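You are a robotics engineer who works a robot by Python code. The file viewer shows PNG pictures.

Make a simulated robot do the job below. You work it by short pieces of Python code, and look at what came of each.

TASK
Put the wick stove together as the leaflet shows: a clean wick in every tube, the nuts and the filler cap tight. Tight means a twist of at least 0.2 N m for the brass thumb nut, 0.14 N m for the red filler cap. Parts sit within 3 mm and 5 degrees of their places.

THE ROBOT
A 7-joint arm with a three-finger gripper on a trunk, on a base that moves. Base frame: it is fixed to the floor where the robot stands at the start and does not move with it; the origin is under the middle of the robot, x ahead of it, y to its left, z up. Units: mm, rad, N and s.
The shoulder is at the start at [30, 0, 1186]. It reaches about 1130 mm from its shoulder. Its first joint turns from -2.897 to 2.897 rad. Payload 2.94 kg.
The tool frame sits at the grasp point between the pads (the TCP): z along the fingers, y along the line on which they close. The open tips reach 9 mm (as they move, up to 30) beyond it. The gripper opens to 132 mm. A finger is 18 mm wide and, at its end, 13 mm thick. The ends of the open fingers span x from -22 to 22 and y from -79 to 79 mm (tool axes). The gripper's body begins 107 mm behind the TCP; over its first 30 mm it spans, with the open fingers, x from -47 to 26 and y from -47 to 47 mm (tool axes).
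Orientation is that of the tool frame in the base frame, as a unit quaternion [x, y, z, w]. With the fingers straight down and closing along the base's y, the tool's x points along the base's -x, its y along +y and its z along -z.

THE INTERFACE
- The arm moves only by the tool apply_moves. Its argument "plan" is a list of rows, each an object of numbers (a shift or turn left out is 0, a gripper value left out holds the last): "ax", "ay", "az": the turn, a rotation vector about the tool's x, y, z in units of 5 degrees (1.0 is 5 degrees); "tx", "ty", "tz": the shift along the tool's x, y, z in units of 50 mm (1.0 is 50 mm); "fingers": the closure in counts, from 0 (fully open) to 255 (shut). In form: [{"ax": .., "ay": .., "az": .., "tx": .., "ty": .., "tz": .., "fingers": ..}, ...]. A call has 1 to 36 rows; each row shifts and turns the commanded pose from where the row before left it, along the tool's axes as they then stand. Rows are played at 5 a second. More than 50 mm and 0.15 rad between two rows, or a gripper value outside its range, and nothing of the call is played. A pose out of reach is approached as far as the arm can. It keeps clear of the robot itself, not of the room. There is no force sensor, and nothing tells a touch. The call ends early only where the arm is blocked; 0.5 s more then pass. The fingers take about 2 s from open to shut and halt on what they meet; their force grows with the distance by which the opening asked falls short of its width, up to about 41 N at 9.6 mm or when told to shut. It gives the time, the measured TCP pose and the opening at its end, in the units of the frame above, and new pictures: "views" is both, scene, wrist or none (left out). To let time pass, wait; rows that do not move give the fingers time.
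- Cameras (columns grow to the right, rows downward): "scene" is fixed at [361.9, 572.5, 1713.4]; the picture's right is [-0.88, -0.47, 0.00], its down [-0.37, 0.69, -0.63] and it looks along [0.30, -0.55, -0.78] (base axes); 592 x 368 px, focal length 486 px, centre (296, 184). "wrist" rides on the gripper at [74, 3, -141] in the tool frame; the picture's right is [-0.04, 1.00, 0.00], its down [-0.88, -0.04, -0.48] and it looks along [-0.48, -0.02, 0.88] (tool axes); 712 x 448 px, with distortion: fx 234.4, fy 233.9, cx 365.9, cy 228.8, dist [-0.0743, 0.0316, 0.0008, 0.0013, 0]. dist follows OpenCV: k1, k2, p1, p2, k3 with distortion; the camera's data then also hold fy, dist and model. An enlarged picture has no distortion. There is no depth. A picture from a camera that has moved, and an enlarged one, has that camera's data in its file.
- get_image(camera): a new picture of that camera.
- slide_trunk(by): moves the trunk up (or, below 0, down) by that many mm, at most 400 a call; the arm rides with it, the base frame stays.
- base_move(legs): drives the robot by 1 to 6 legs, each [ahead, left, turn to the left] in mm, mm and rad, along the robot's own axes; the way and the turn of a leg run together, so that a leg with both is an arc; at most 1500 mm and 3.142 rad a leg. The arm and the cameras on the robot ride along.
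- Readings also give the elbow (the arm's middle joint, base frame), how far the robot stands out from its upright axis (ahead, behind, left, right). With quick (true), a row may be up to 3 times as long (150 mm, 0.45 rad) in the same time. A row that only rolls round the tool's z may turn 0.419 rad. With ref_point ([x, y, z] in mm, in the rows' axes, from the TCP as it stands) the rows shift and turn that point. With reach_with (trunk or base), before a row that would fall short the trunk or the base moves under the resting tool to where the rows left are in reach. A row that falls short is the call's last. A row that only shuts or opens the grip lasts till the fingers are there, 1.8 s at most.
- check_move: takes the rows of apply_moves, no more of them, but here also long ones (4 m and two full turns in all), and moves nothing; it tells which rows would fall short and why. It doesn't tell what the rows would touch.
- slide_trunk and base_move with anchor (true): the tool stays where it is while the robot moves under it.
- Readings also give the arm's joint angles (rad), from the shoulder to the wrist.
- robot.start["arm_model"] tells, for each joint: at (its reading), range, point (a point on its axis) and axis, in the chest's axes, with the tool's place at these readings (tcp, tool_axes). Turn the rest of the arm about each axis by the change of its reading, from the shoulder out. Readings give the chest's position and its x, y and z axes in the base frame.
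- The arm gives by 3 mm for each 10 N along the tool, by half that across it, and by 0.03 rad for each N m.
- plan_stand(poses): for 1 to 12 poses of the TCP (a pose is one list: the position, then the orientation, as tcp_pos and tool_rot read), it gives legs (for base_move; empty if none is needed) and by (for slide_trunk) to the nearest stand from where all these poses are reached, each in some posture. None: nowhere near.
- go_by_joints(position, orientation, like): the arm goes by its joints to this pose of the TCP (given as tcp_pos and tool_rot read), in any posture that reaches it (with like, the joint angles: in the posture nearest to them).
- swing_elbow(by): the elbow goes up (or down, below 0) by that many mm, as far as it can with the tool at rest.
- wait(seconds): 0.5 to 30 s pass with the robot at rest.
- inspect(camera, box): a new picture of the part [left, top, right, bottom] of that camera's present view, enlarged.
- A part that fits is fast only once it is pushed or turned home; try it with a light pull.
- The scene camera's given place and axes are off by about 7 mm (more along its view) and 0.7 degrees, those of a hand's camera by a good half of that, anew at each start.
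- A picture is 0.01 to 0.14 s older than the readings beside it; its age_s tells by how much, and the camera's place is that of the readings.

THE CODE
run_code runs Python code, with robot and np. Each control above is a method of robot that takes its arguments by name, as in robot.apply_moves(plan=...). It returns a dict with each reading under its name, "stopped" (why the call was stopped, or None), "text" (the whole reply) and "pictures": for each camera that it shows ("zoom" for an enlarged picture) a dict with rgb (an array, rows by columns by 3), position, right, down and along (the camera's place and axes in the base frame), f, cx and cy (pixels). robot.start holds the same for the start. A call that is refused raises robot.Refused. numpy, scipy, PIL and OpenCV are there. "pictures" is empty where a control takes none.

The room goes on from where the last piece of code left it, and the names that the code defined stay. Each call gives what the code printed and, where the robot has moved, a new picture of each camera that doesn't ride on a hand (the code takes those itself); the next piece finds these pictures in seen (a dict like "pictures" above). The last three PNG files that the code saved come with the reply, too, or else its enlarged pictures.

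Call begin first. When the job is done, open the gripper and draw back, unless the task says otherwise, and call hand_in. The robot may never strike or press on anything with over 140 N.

Request:
begin()

```text
The code runs in /workdir/runs/start0.
time_s: 0.0
tcp_pos: [361.1, -342.8, 1114.6]
tool_rot: [0.0, 1.0, 0.0, -0.001]
gripper_width: 132.0
joint angles: [0.803, -0.014, 0.415, 1.822, 0.0, 0.918, -0.803]
elbow: [116.0, -89.0, 1599.1]
trunk travel left (down, up): [-250.0, 290.0]
robot x, y, heading: [-0.3, -2.6, -0.004]
stands out: [427.0, 270.0, 273.0, 431.0]
chest position: [1.3, 0.8, 1189.6]
chest axes: [[1.0, 0.0, -0.0013], [0.0, 1.0, 0.0006], [0.0013, -0.0006, 1.0]]
at 0 s; pictures: scene
```

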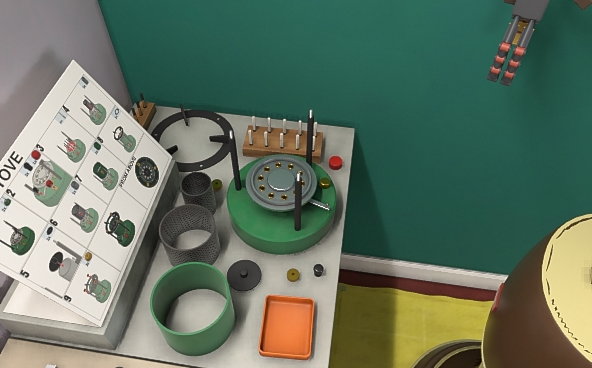

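```python
print(robot.start.keys())
print(robot.start['text'] if 'text' in robot.start else '')
print(robot.start['arm_model'])
from PIL import Image
def save(p,name):
    Image.fromarray(p['rgb']).save(name)
r=robot.inspect(camera='scene',box=[0,50,190,330]); print(r['text']); save(r['pictures']['zoom'],'a.png')
r=robot.inspect(camera='scene',box=[130,90,360,260]); save(r['pictures']['zoom'],'b.png')
r=robot.get_image(camera='wrist'); save(r['pictures']['wrist'],'c.png');print(r['text'])
print({k:v for k,v in r['pictures']['wrist'].items() if k!='rgb'})
```

```text
dict_keys(['stopped', 'text', 'time_s', 'tcp_pos', 'tool_rot', 'gripper_width', 'joint angles', 'elbow', 'trunk travel left (down, up)', 'robot x, y, heading', 'stands out', 'chest position', 'chest axes', 'pictures', 'arm_model'])
time_s: 0.0
tcp_pos: [361.1, -342.8, 1114.6]
tool_rot: [0.0, 1.0, 0.0, -0.001]
gripper_width: 132.0
joint angles: [0.803, -0.014, 0.415, 1.822, 0.0, 0.918, -0.803]
elbow: [116.0, -89.0, 1599.1]
trunk travel left (down, up): [-250.0, 290.0]
robot x, y, heading: [-0.3, -2.6, -0.004]
stands out: [427.0, 270.0, 273.0, 431.0]
chest position: [1.3, 0.8, 1189.6]
chest axes: [[1.0, 0.0, -0.0013], [0.0, 1.0, 0.0006], [0.0013, -0.0006, 1.0]]
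{'at': [0.80355, -0.01396, 0.41486, 1.82247, 0.00017, 0.91804, -0.80372], 'range': [[-2.86234, 2.86234], [-1.46608, 2.05949], [-0.45379, 1.65806], [0.03491, 2.56563], [-2.86234, 2.86234], [-2.00713, 2.00713], [-3.00197, 3.00197]], 'point': [[28.7, 0.6, -179.9], [28.5, 0.7, -1.9], [26.0, 3.1, 221.7], [112.9, -87.1, 411.5], [203.4, -180.9, 364.5], [358.4, -341.5, 194.3], [358.5, -341.6, 124.3]], 'axis': [[0.0013, -0.0006, -1.0], [0.7198, 0.6941, 0.0005], [0.7198, 0.6941, 0.0005], [0.7198, 0.6941, 0.0005], [0.5523, -0.5723, -0.6062], [0.7199, 0.6941, 0.0006], [0.0015, -0.0007, -1.0]], 'slides': [False, False, False, False, False, False, False], 'tcp': [358.8, -341.7, -73.7], 'tool_axes': [[-1.0, -0.0001, -0.0015], [-0.0001, 1.0, -0.0007], [0.0015, -0.0007, -1.0]]}
1.31 times; it has an f, cx and cy of its own
taken
{'position': array([ 286.9, -339.3, 1257. ]), 'right': array([4.340e-02, 9.991e-01, 6.000e-04]), 'down': array([ 0.8797, -0.0385,  0.4741]), 'along': array([ 0.4736, -0.0201, -0.8805]), 'f': 234.4, 'cx': 365.9, 'cy': 228.8, 'fy': 233.9, 'dist': array([-0.0743,  0.0316,  0.0008,  0.0013,  0.    ]), 'model': 'radial', 'age_s': 0.08}
at 0 s; pictures: a.png, b.png, c.png
```

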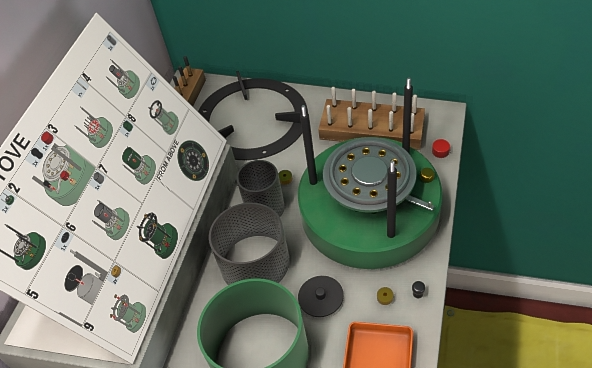

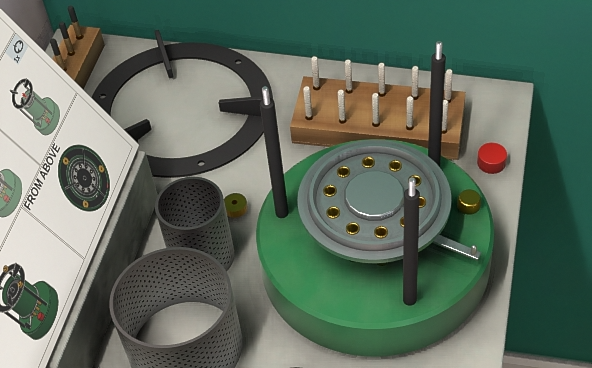

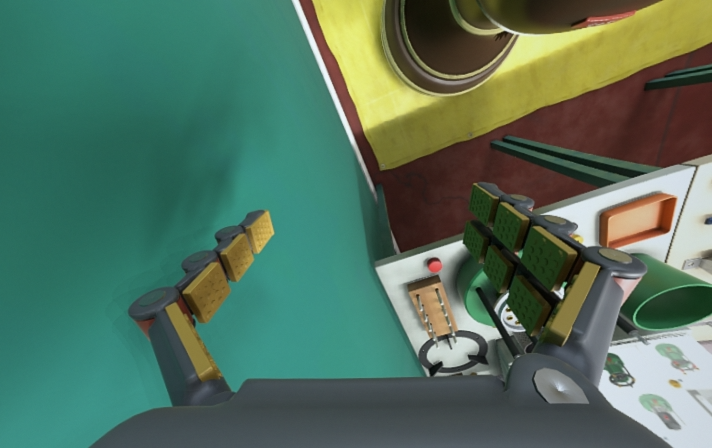

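```python
def zoom(cam,box,name=None):
    r=robot.inspect(camera=cam,box=[int(b) for b in box]); p=r['pictures']['zoom']
    if name: save(p,name)
    return p
def rot(p,ang,name,s=2):
    im=Image.fromarray(p['rgb']); im=im.resize((im.width*s,im.height*s),Image.LANCZOS).rotate(ang,Image.BICUBIC,expand=True); im.save(name)
p=zoom('scene',[0,130,100,270]); rot(p,-60,'a.png')
p=zoom('scene',[40,60,170,200]); rot(p,-60,'b.png')
p=zoom('scene',[30,190,160,330]); rot(p,-60,'c.png')
print({k:v for k,v in robot.start['pictures']['scene'].items() if k!='rgb'})
```

```text
{'position': array([ 361.9,  572.5, 1713.4]), 'right': array([-0.88  , -0.4749,  0.    ]), 'down': array([-0.3699,  0.6854, -0.6272]), 'along': array([ 0.2979, -0.552 , -0.7788]), 'f': 485.6, 'cx': 296.0, 'cy': 184.0, 'age_s': 0.088}
at 0 s; pictures: a.png, b.png, c.png
```

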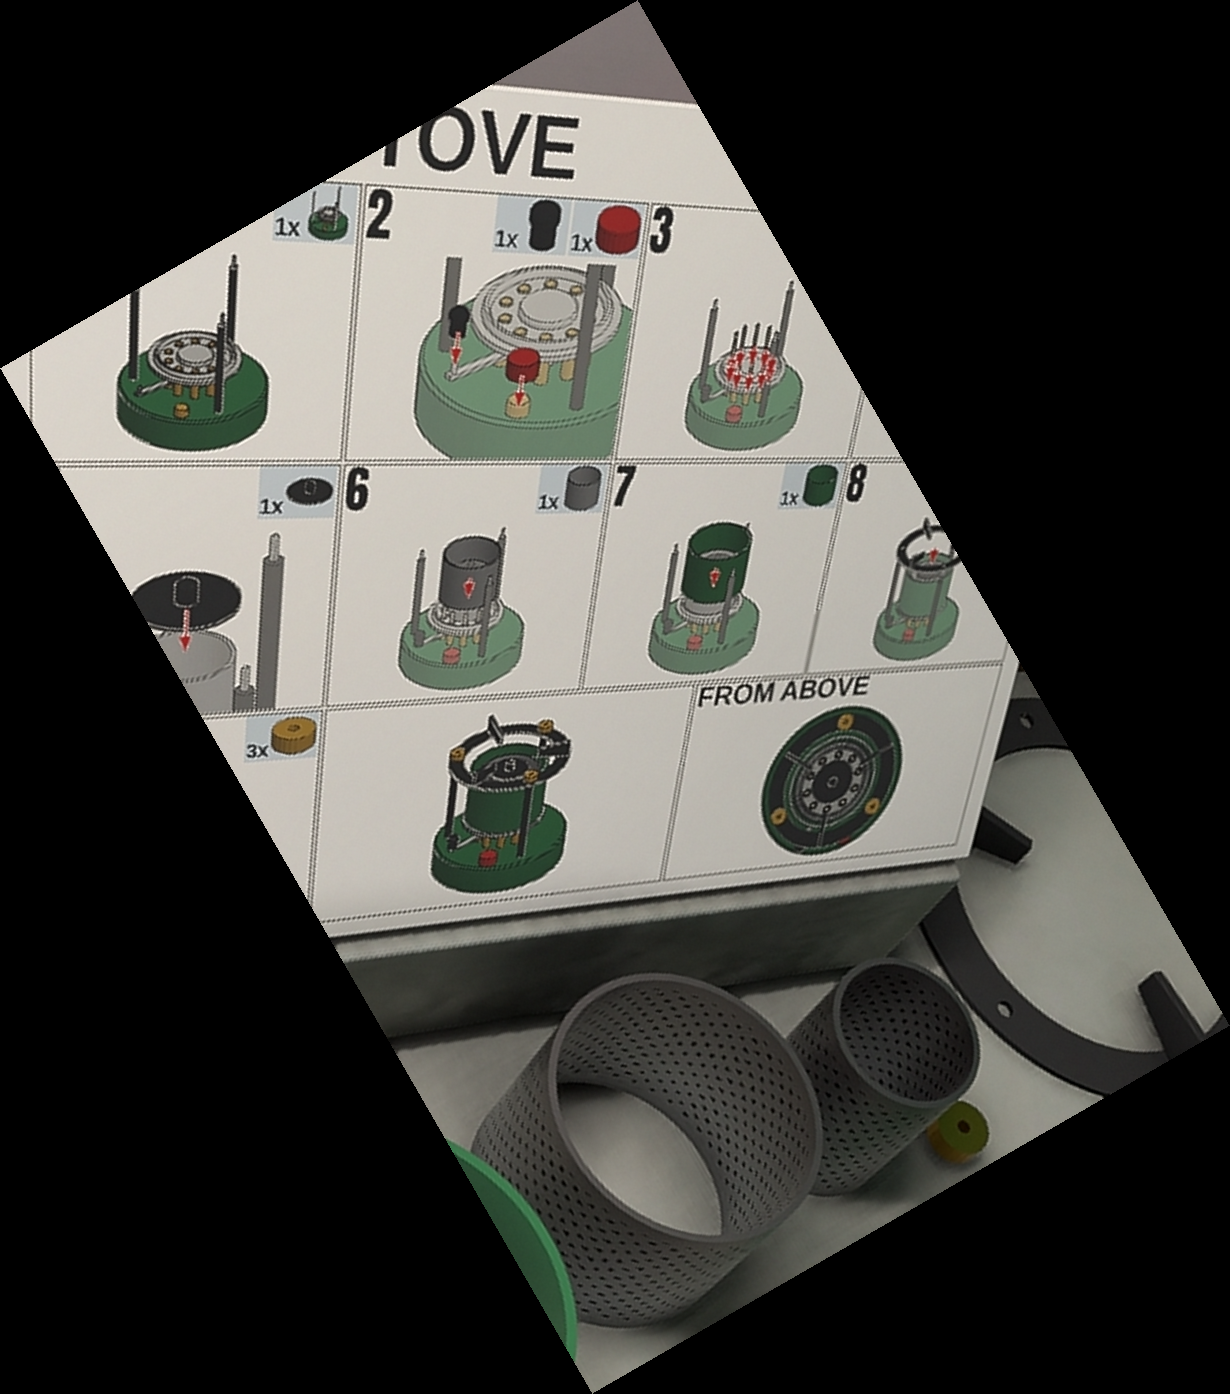

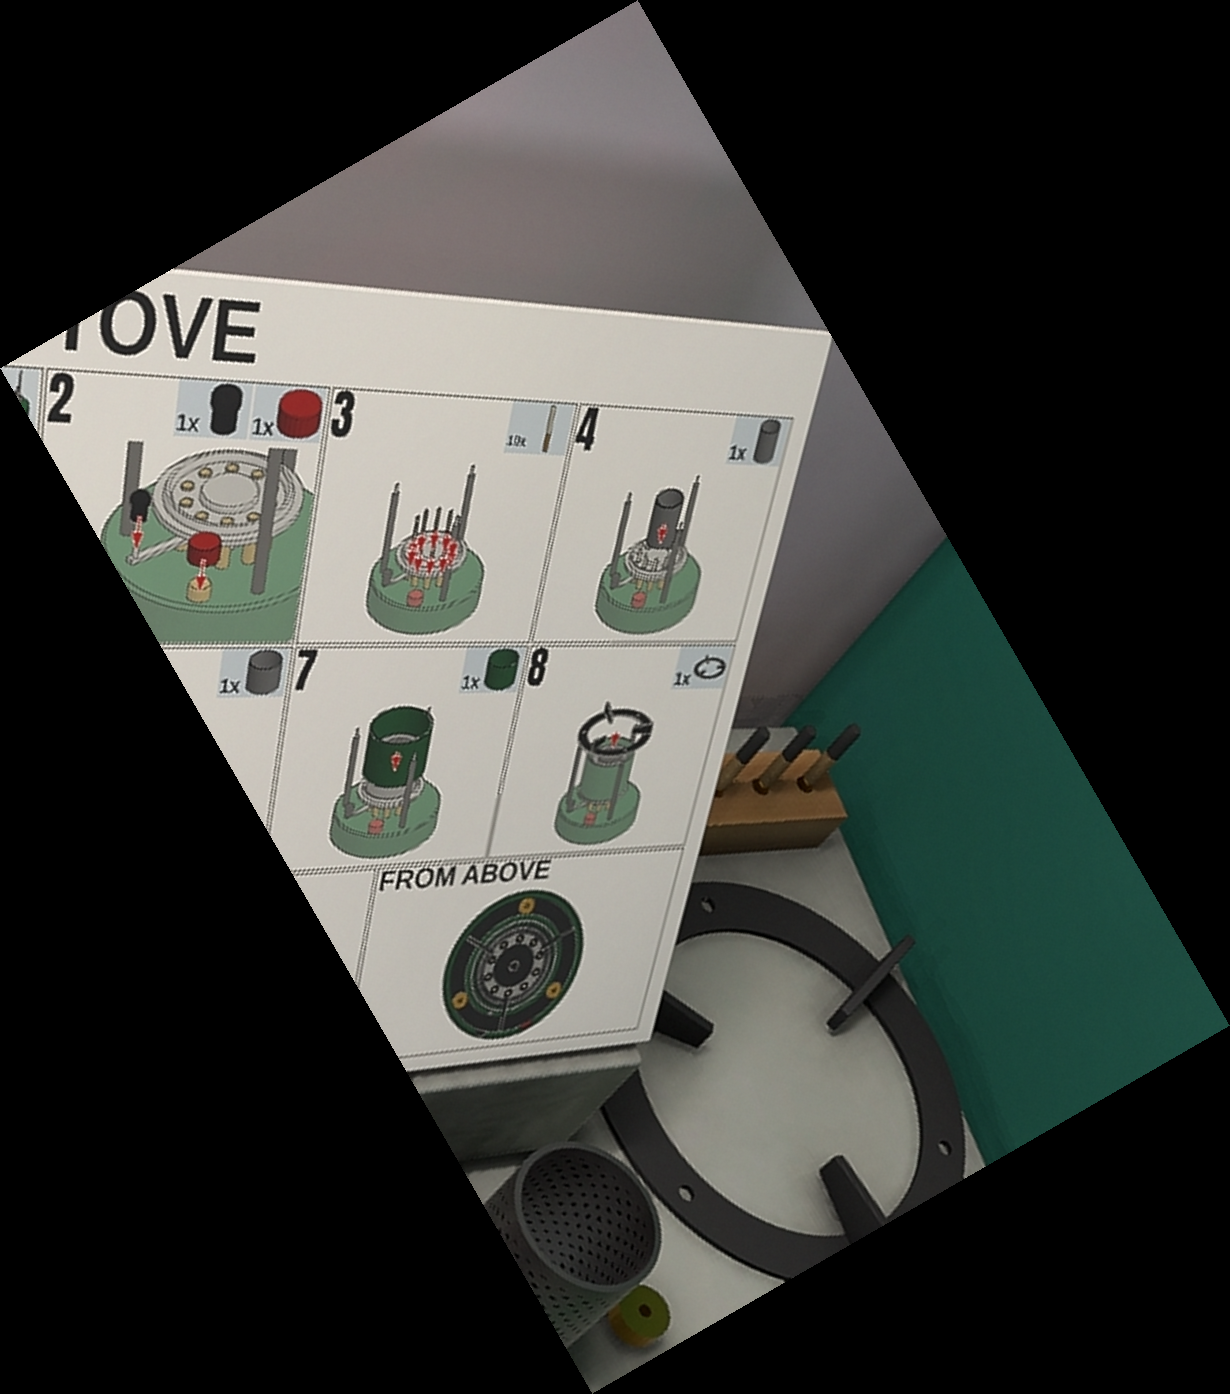

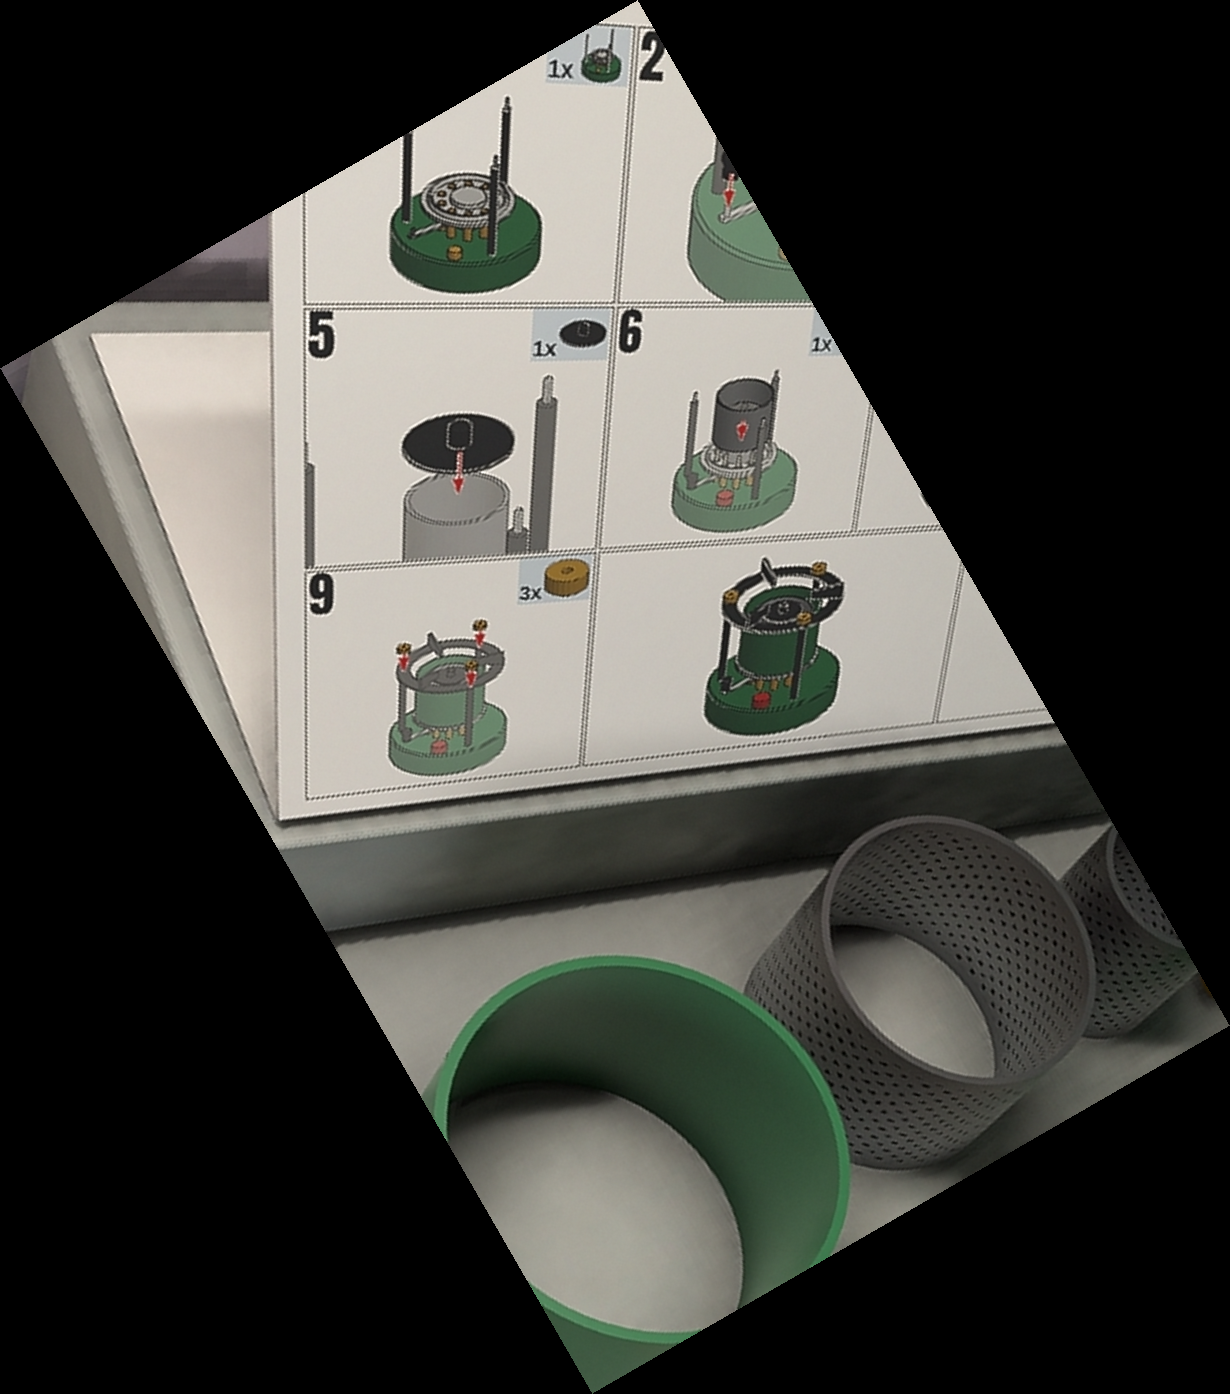

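```python
import cv2
from scipy.spatial.transform import Rotation as Rot
np.set_printoptions(precision=2,suppress=True,linewidth=150)
def ray(p,u,v):
    if 'dist' in p and p['dist'] is not None:
        K=np.array([[p['f'],0,p['cx']],[0,p.get('fy',p['f']),p['cy']],[0,0,1]])
        x,y=cv2.undistortPointsIter(np.array([[[u,v]]],float),K,np.array(p['dist']),None,None,(3,100,1e-9))[0,0]
    else:
        x=(u-p['cx'])/p['f']; y=(v-p['cy'])/p.get('fy',p['f'])
    d=np.array(p['right'])*x+np.array(p['down'])*y+np.array(p['along'])
    return np.array(p['position'],float),d/np.linalg.norm(d)
def onz(p,u,v,z):
    o,d=ray(p,u,v); return o+d*(z-o[2])/d[2]
def tri(rays):
    A=np.zeros((3,3));b=np.zeros(3)
    for o,d in rays:
        M=np.eye(3)-np.outer(d,d);A+=M;b+=M@o
    X=np.linalg.solve(A,b)
    return X,[round(float(np.linalg.norm(np.cross(X-o,d))),2) for o,d in rays]
def proj(p,X):
    X=np.atleast_2d(np.array(X,float))-np.array(p['position'])
    x=X@np.array(p['right']);y=X@np.array(p['down']);z=X@np.array(p['along'])
    x=x/z;y=y/z
    if 'dist' in p and p['dist'] is not None:
        k1,k2,p1,p2,k3=p['dist'];r2=x*x+y*y;q=1+k1*r2+k2*r2*r2
        x,y=x*q+2*p1*x*y+p2*(r2+2*x*x), y*q+p1*(r2+2*y*y)+2*p2*x*y
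    return np.squeeze(np.stack([p['cx']+p['f']*x,p['cy']+p.get('fy',p['f'])*y],1))
S0=robot.start['pictures']['scene']; W0=robot.get_image(camera='wrist')['pictures']['wrist']
X,e=tri([ray(S0,335.5,161),ray(W0,434,264)]);print(X,e)
zt=X[2]-15
for n,(u,v) in dict(c1=(355,128),c2=(330,367),back=(130,102),nut=(293,276),knob=(319,273),tray=(287,328),disc=(244,275),shield=(198,322),outer=(192,247),inner=(201,204),ring=(192,140),stove=(282,215),block=(283,150),leaf1=(103,338),leaf2=(180,190)).items(): print(n,onz(S0,u,v,zt))
zoom('scene',[200,100,360,200],'a.png');zoom('scene',[210,220,350,310],'b.png')
zoom('wrist',[380,170,712,448],'c.png')
```

```text
[ 653.39 -187.46  792.16] [8.65, 8.65]
c1 [ 671.53 -340.25  777.16]
c2 [451.26 270.96 777.16]
back [1281.86 -130.7   777.16]
nut [605.19 135.25 777.16]
knob [559.28 102.29 777.16]
tray [560.37 242.61 777.16]
disc [699.09 183.2  777.16]
shield [724.23 316.8  777.16]
outer [839.05 179.17 777.16]
inner [891.12  71.16 777.16]
ring [1036.08  -91.97  777.16]
stove [704.52   7.04 777.16]
block [ 804.43 -175.69  777.16]
leaf1 [869.75 432.8  777.16]
leaf2 [961.28  60.56 777.16]
at 0 s; pictures: a.png, b.png, c.png
```

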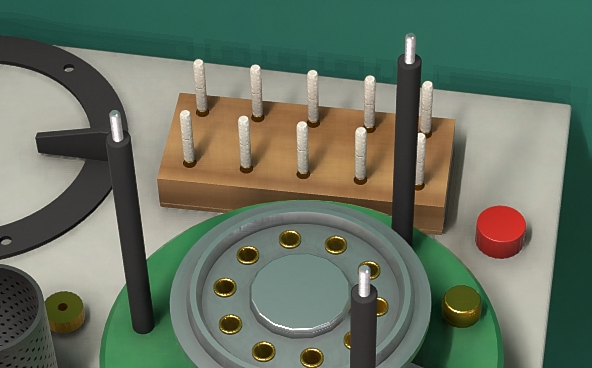

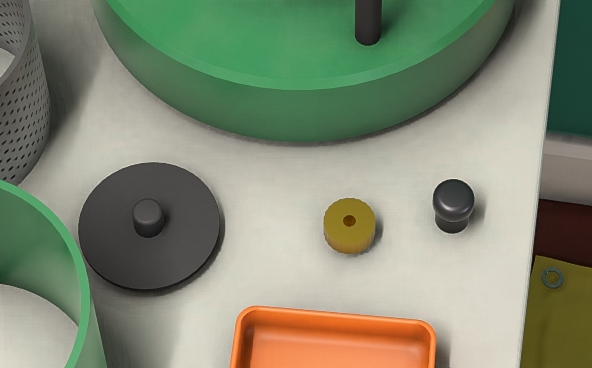

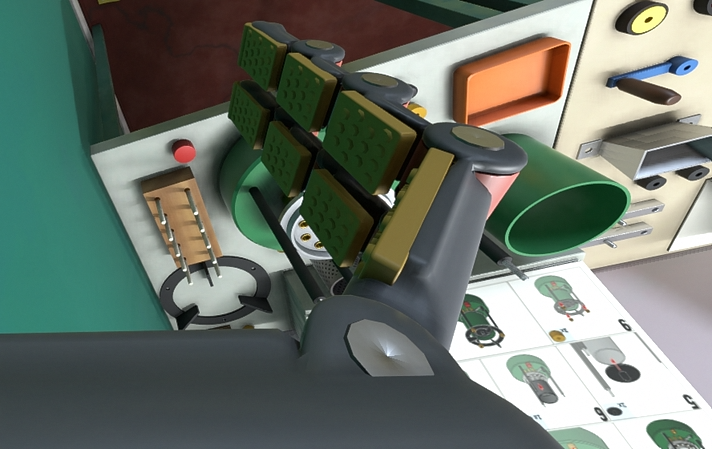

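```python
R0=np.diag([-1.,1,-1])
def Rz(a): return Rot.from_euler('z',a,degrees=True).as_matrix()
def Rx(a): return Rot.from_euler('x',a,degrees=True).as_matrix()
def Ry(a): return Rot.from_euler('y',a,degrees=True).as_matrix()
def ori(yaw,pitch=0,roll=0):
    # pitch>0: fingers lean forward (along heading yaw)
    return Rz(yaw)@Ry(-pitch)@Rx(roll)@R0
class St: pass
st=St(); st.p=np.array(robot.start['tcp_pos'],float); st.R=Rot.from_quat(robot.start['tool_rot']).as_matrix(); st.last=robot.start
def meas(r=None):
    r=r or st.last
    return np.array(r['tcp_pos'],float),Rot.from_quat(r['tool_rot']).as_matrix()
def mkrows(p0,Ra,p1,Rb,step=40,astep=0.12,n=None):
    rv=Rot.from_matrix(Ra.T@Rb).as_rotvec()
    if n is None: n=max(1,int(np.ceil(max(np.linalg.norm(p1-p0)/step,np.linalg.norm(rv)/astep)-1e-9)))
    rows=[];R=Ra.copy();dR=Rot.from_rotvec(rv/n).as_matrix()
    for i in range(n):
        t=R.T@(p1-p0)/n/50;a=np.degrees(rv/n)/5
        rows.append(dict(tx=float(t[0]),ty=float(t[1]),tz=float(t[2]),ax=float(a[0]),ay=float(a[1]),az=float(a[2])));R=R@dR
    return rows
def play(rows,**kw):
    for i in range(0,len(rows),36):
        r=robot.apply_moves(plan=rows[i:i+36],**kw); st.last=r
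        if r['stopped']:
            print('STOPPED',r['text']); st.p,st.R=meas(r); raise RuntimeError('stopped')
    return r
def rep(tag=''):
    p,R=meas();print(tag,'t',st.last['time_s'],'p',p,'err',p-st.p,'rot err',np.degrees(Rot.from_matrix(R@st.R.T).as_rotvec()),'w',st.last['gripper_width'],'q',np.array(st.last['joint angles']))
def go(p=None,R=None,step=40,astep=0.12,v=True,fingers=None):
    p=st.p if p is None else np.array(p,float);R=st.R if R is None else R
    rows=mkrows(st.p,st.R,p,R,step,astep)
    if fingers is not None: rows[0]['fingers']=fingers
    r=play(rows);st.p=p.copy();st.R=R.copy()
    if v: rep()
    return r
def chk(p,R):
    return robot.check_move(plan=mkrows(st.p,st.R,np.array(p,float),R,n=6))['text']
def grip(c,v=True):
    r=play([dict(fingers=c)])
    if v: print('grip',c,'w',r['gripper_width'])
    return r['gripper_width']
def wimg(name=None):
    p=robot.get_image(camera='wrist')['pictures']['wrist']; p['tool']=meas()
    if name: save(p,name)
    return p
print(chk([480,-60,1230],ori(19.5)))
go([480,-60,1230],ori(19.5)); print(st.last['text'])
W1=wimg('a.png')
```

```text
every row is in reach
 t 3.0 p [ 480.8  -60.3 1231.2] err [ 0.8 -0.3  1.2] rot err [ 0.11  0.02 -0.16] w 132.0 q [ 0.14 -0.12  0.3   1.78  0.    1.17 -0.47]
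time_s: 3.0
tcp_pos: [480.8, -60.3, 1231.2]
tool_rot: [-0.168, 0.986, 0.001, 0.0]
gripper_width: 132.0
joint angles: [0.136, -0.12, 0.305, 1.784, 0.002, 1.169, -0.475]
elbow: [85.1, -6.3, 1620.1]
joints allow a turn about the tool's z of: [3.491, -2.443]
trunk travel left (down, up): [-250.0, 290.0]
robot x, y, heading: [-0.3, -2.6, -0.004]
stands out: [531.0, 270.0, 275.0, 270.0]
chest position: [1.2, -0.0, 1188.2]
chest axes: [[1.0, 0.0001, -0.0015], [-0.0001, 1.0, -0.0003], [0.0015, 0.0003, 1.0]]
at 3 s; pictures: scene, a.png
```

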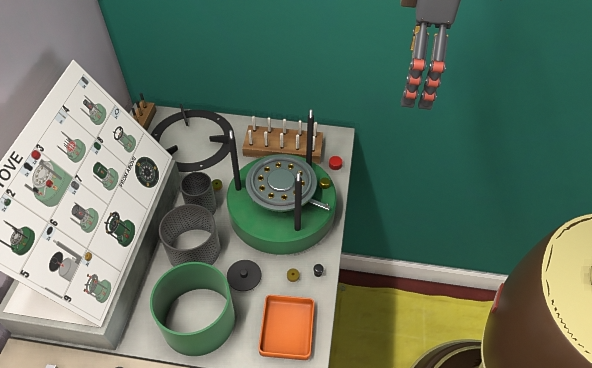

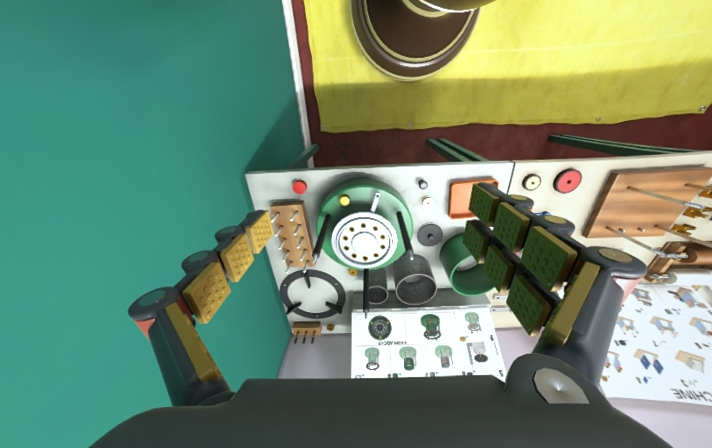

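```python
Z1=zoom('wrist',[250,165,510,345],'a.png')
Z2=zoom('wrist',[270,255,400,345],'b.png')
for c in [100,150,200,230,255]:
    grip(c)
wimg('c.png');
```

```text
grip 100 w 80.0
grip 150 w 54.0
grip 200 w 28.9
grip 230 w 12.9
grip 255 w 0.0
at 8 s; pictures: scene, a.png, b.png, c.png
```

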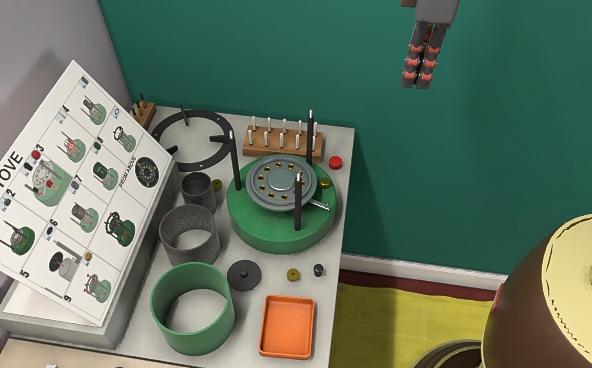

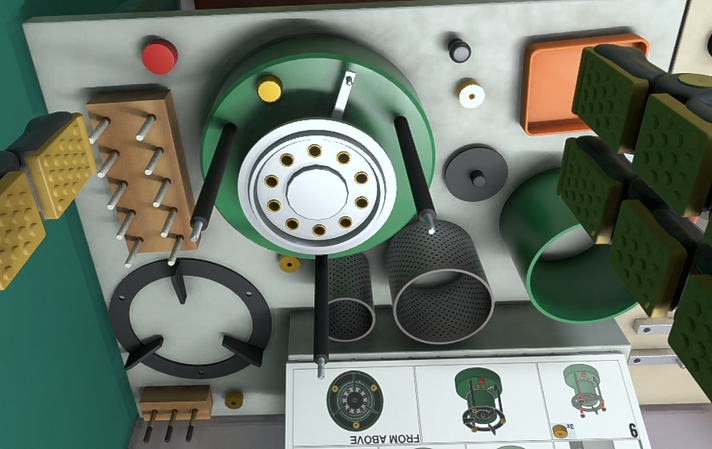

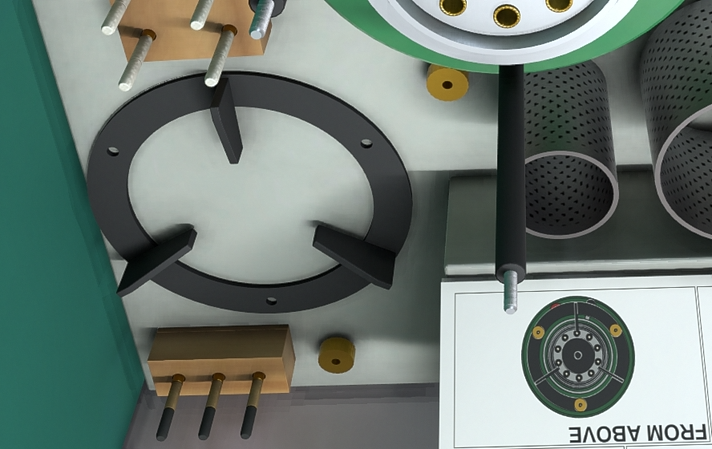

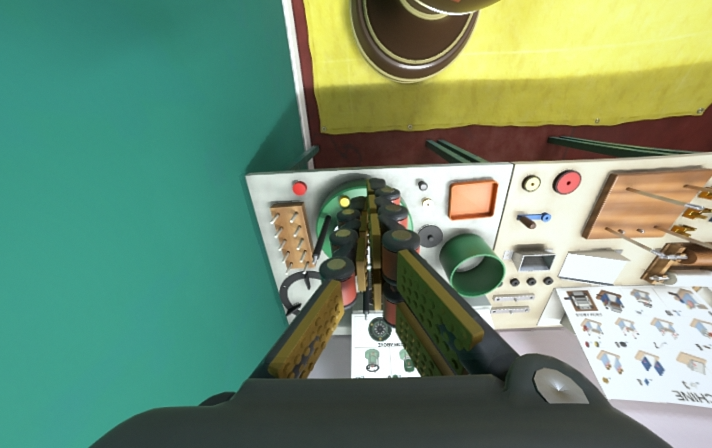

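```python
def montage(ims,name,cols=2,scale=1.0):
    ims=[i['rgb'] if isinstance(i,dict) else i for i in ims]
    h=max(i.shape[0] for i in ims);w=max(i.shape[1] for i in ims);rows=(len(ims)+cols-1)//cols
    M=np.zeros((rows*h,cols*w,3),np.uint8)
    for k,i in enumerate(ims): M[(k//cols)*h:(k//cols)*h+i.shape[0],(k%cols)*w:(k%cols)*w+i.shape[1]]=i
    if scale!=1: M=cv2.resize(M,None,fx=scale,fy=scale,interpolation=cv2.INTER_AREA if scale<1 else cv2.INTER_CUBIC)
    Image.fromarray(M).save(name)
def wz(box,name=None):
    p=zoom('wrist',box,name);p['tool']=meas();return p
F={}
F[255]=wz([310,165,430,265]);s1=zoom('scene',[380,30,480,100])
grip(220);F[220]=wz([310,165,430,265])
grip(180);F[180]=wz([310,165,430,265]);s2=zoom('scene',[380,30,480,100])
montage([F[255],F[220],F[180],s2],'a.png')
print({k:v for k,v in F[180].items() if k!='rgb'})
```

```text
grip 220 w 18.1
grip 180 w 38.8
{'position': array([ 410.1,  -81.9, 1373.7]), 'right': array([-0.29,  0.96,  0.01]), 'down': array([0.84, 0.25, 0.48]), 'along': array([ 0.46,  0.14, -0.88]), 'f': 1040.9, 'cx': 337.8, 'cy': 286.9, 'age_s': 0.089, 'tool': (array([ 480.4,  -59.4, 1232. ]), array([[-0.94, -0.33, -0.  ],
       [-0.33,  0.94,  0.  ],
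       [-0.  ,  0.  , -1.  ]]))}
at 10 s; pictures: scene, a.png
```

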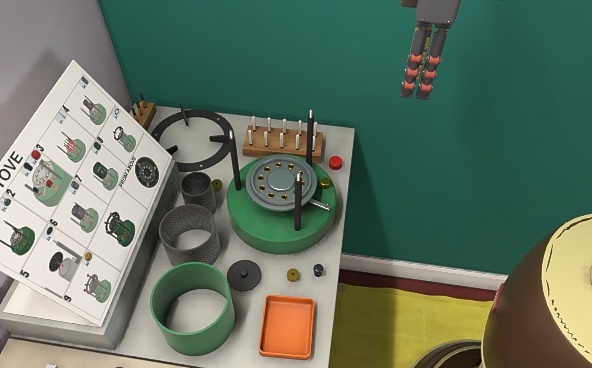

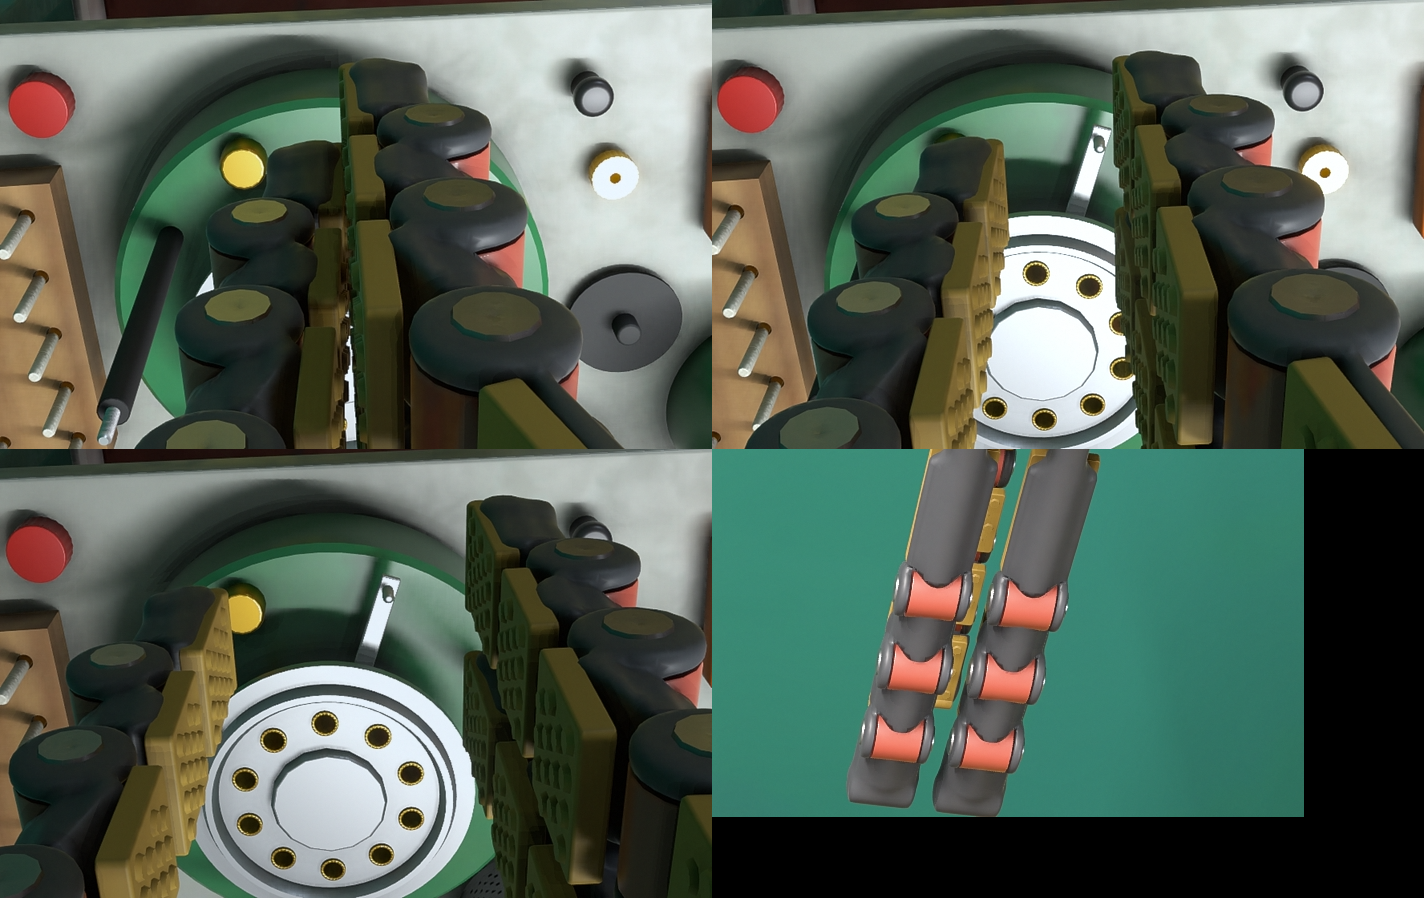

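```python
grip(0)
YAW=19.5; RT=Rz(YAW)
def T(u,v,z): return RT@np.array([u,v,z],float)
def toT(X): return RT.T@np.array(X)
print(toT(st.p))
go(T(500,-100,1230),ori(YAW,-8))
W2=wimg(); Z3=wz([190,150,450,330],'a.png'); save(W2,'b.png')
```

```text
grip 0 w 131.6
[ 432.44 -216.79 1230.  ]
 t 13.5 p [ 503.3   73.  1229.7] err [-1.4   0.36 -0.3 ] rot err [ 0.11 -0.07  0.  ] w 131.6 q [-0.16  0.03  0.28  1.64 -0.02  1.32 -0.17]
at 14 s; pictures: scene, a.png, b.png
```

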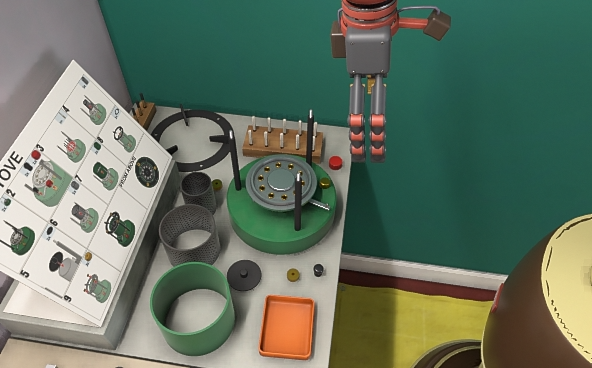

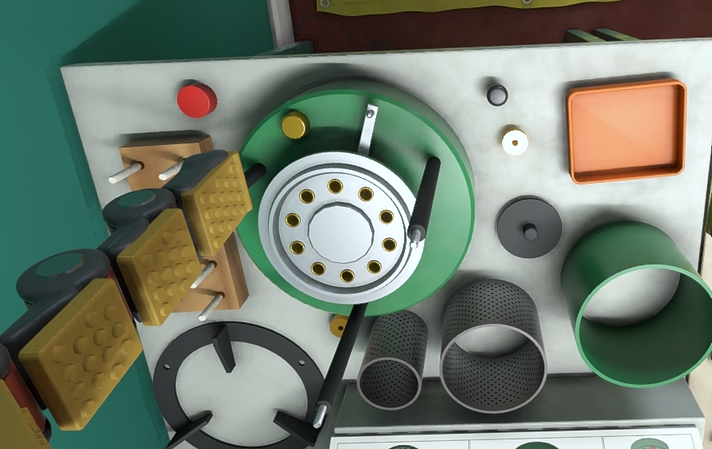

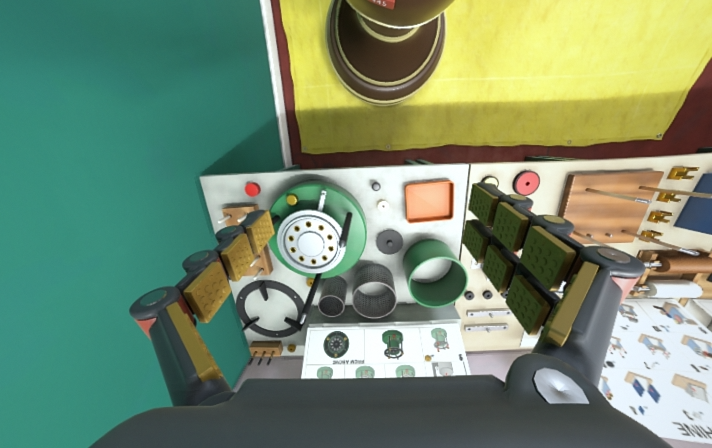

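```python
pairs=dict(cap=((158,57),(194,101),(335.5,161)),filler=((269,89),(293,125),(325,182)),nut1=((472,95),(514,142),(293,274)),rodL=((432,231),(413,237),(298.3,172.5)),rodB=((321,376),(316,425),(231,131)),tube0=((315,150),(335,186),None),ringhole=((237,293),(302,362),None),corner=((23,19),(61,67),(355,128)),discknob=((478,181),(530,233),(244,272)),inner=((346,319),(389,384),(196,184)),outer=((443,306),(493,368),(187,228)),leafc=((286,361),(333,433),(176,161)))
for n,(a,b,c) in pairs.items():
    X,e=tri([ray(Z1,*a),ray(Z3,*b)]); s=''
    if c: X2,e2=tri([ray(Z1,*a),ray(Z3,*b),ray(S0,*c)]); s=f'{toT(X2)} {e2}'
    print(n,toT(X),e,s)
X,e=tri([ray(W1,351,311),ray(W2,308,325),ray(S0,176,161)]);print(toT(X),e)
X,e=tri([ray(W1,494,305),ray(W2,459,321),ray(S0,101,326)]);print(toT(X),e)
Xa=X
print([toT(onz(S0,74,60,z)) for z in (1000,1050,1100,1150)])
```

```text
cap [ 544.25 -397.53  790.98] [1.8, 1.8] [ 550.24 -401.87  786.53] [6.8, 3.76, 10.26]
filler [ 560.04 -274.52  857.1 ] [1.4, 1.4] [ 566.24 -277.63  851.52] [5.81, 3.72, 9.13]
nut1 [601.36 -60.59 796.26] [1.84, 1.84] [605.15 -62.58 799.63] [6.81, 3.14, 9.93]
rodL [ 600.07 -145.   1041.28] [0.81, 0.81] [ 609.69 -145.97 1031.99] [3.11, 5.6, 7.68]
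rodB [ 758.93 -233.16 1032.86] [1.83, 1.83] [ 762.36 -234.37 1031.18] [3.2, 0.71, 2.67]
tube0 [ 610.37 -232.06  893.41] [1.68, 1.68] 
ringhole [ 939.52 -367.07  713.78] [2.63, 2.63] 
corner [ 504.38 -543.38  767.67] [3.63, 3.63] [ 509.8  -547.86  765.99] [9.16, 2.43, 11.24]
discknob [708.19 -45.17 800.24] [0.69, 0.69] [708.74 -47.68 806.74] [4.68, 3.11, 7.73]
inner [ 849.75 -207.65  873.41] [2.05, 2.05] [ 850.58 -208.8   875.8 ] [4.58, 0.51, 5.07]
outer [835.41 -92.74 871.42] [1.26, 1.26] [836.   -94.22 874.48] [4.03, 1.49, 5.51]
leafc [ 933.7  -285.77  856.22] [0.27, 0.27] [ 926.62 -283.98  862.56] [0.82, 1.23, 0.9]
[ 927.74 -286.37  858.5 ] [0.75, 1.01, 0.31]
[914.82 138.56 881.28] [12.19, 4.14, 13.57]
[array([1199.78, -441.32, 1000.  ]), array([1153.  , -381.04, 1050.  ]), array([1106.21, -320.75, 1100.  ]), array([1059.43, -260.46, 1150.  ])]
at 14 s; pictures: none, as the robot has not moved
```

```python
def cam_in_tool(p):
    t,R=p['tool'];C=np.stack([p['right'],p['down'],p['along']],1)
    return R.T@(p['position']-t),R.T@C
for w in (W1,W2): print(cam_in_tool(w))
cpos0=np.mean([cam_in_tool(w)[0] for w in (W1,W2)],0);cR0=Rot.from_matrix([cam_in_tool(w)[1] for w in (W1,W2)]).mean().as_matrix()
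def lookpose(X,R,d):
    return np.array(X)-R@(cpos0+cR0[:,2]*d)
def aim(X,half=60,name=None,w=None):
    w=w or wimg();u,v=proj(w,X);h=half*448/712
    u=np.clip(u,half,712-half);v=np.clip(v,h,448-h)
    return wz([u-half,v-h,u+half,v+h],name)
C0=T(655,-233,893)
CAL=[]
for yaw,pit,rol,d in [(0,0,0,380),(0,-25,0,350),(-45,-10,0,360),(-90,-10,0,360)]:
    R=ori(YAW+yaw,pit,rol);p=lookpose(C0,R,d);print(toT(p))
    assert p[2]>1075
    go(p,R);w=wimg();CAL.append((w,aim(C0,60,w=w),aim(C0,140,w=w)))
montage([c[1] for c in CAL],'a.png')
```

```text
(array([  74.73,    3.42, -141.62]), array([[-0.04, -0.88, -0.48],
       [ 1.  , -0.04, -0.02],
       [ 0.  , -0.48,  0.88]]))
(array([  73.11,    2.71, -141.99]), array([[-0.04, -0.88, -0.47],
       [ 1.  , -0.04, -0.02],
       [-0.  , -0.48,  0.88]]))
[ 548.13 -228.02 1085.33]
 t 15.1 p [ 593.4  -31.8 1084.9] err [ 0.6   0.17 -0.43] rot err [ 0.02 -0.11  0.31] w 131.6 q [ 0.06  0.2   0.41  1.6   0.    0.93 -0.4 ]
[ 641.21 -228.65 1082.54]
 t 16.4 p [ 680.    -2.  1081.9] err [-0.76 -0.5  -0.64] rot err [-0.19  0.16 -0.01] w 131.6 q [-0.05  0.75  0.19  1.03 -0.12  1.59 -0.27]
[ 611.88 -183.44 1082.  ]
 t 18.1 p [ 636.8   31.9 1082.6] err [-1.22  0.57  0.6 ] rot err [0.03 0.22 0.11] w 131.6 q [-0.02  0.41  0.34  1.37  0.08  1.18  0.42]
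[ 659.56 -167.47 1082.  ]
 t 20.0 p [ 676.    61.8 1082.5] err [-1.63 -0.5   0.5 ] rot err [ 0.01  0.13 -0.38] w 131.6 q [-0.03  0.45  0.33  1.33  0.19  1.1   1.17]
at 20 s; pictures: scene, a.png
```

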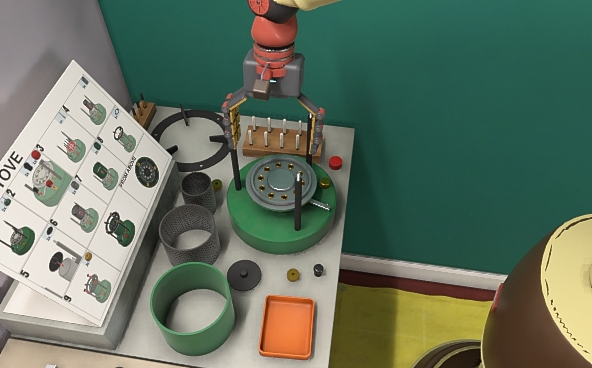

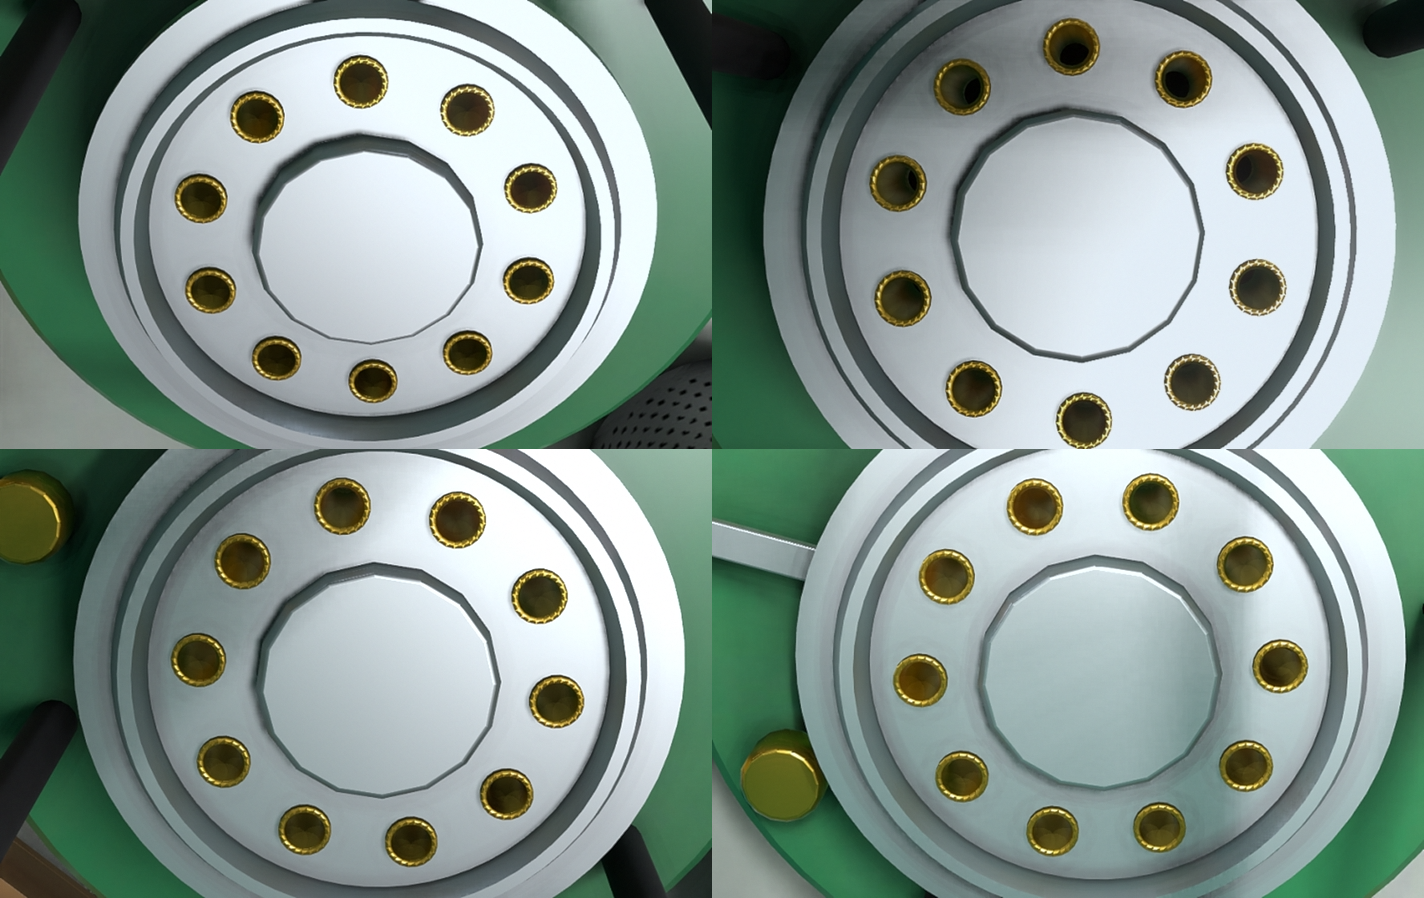

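```python
for yaw,pit,rol,d,off in [(-135,-15,0,370,(0,0,0)),(-90,15,0,450,(0,0,0)),(-45,10,10,450,(0,0,0)),(0,15,0,450,(0,0,0)),(0,-10,-20,400,(0,0,0)),(0,-10,20,400,(0,0,0)),(45,-10,0,360,(0,0,0)),(90,-15,0,360,(0,0,0)),(125,-25,0,360,(0,0,0)),(45,0,0,380,(50,50,0)),(0,0,0,380,(80,0,0)),(0,0,0,520,(0,0,0))]:
    R=ori(YAW+yaw,pit,rol);p=lookpose(C0,R,d)+T(*off);print(toT(p))
    assert p[2]>1075
    go(p,R,astep=0.14,v=False);w=wimg();CAL.append((w,aim(C0,62,w=w),aim(C0,140,w=w)))
rep()
montage([c[1] for c in CAL[4:]],'a.png',cols=4,scale=0.4)
```

```text
[ 694.53 -200.22 1096.71]
[ 661.46  -31.89 1101.95]
[ 499.88 -131.22 1115.99]
[ 453.89 -226.54 1101.95]
[ 574.32 -156.12 1105.65]
[ 574.96 -299.72 1109.29]
[ 605.44 -276.12 1082.  ]
[ 650.44 -281.81 1086.99]
[ 659.52 -247.4  1092.52]
[ 625.91 -255.05 1085.33]
[ 628.13 -228.02 1085.33]
[ 481.52 -225.05 1208.44]
 t 43.3 p [ 528.1  -49.8 1209.3] err [-0.93  1.61  0.86] rot err [ 0.02 -0.11  0.31] w 131.6 q [ 0.1  -0.02  0.34  1.68  0.    1.14 -0.45]
at 43 s; pictures: scene, a.png
```

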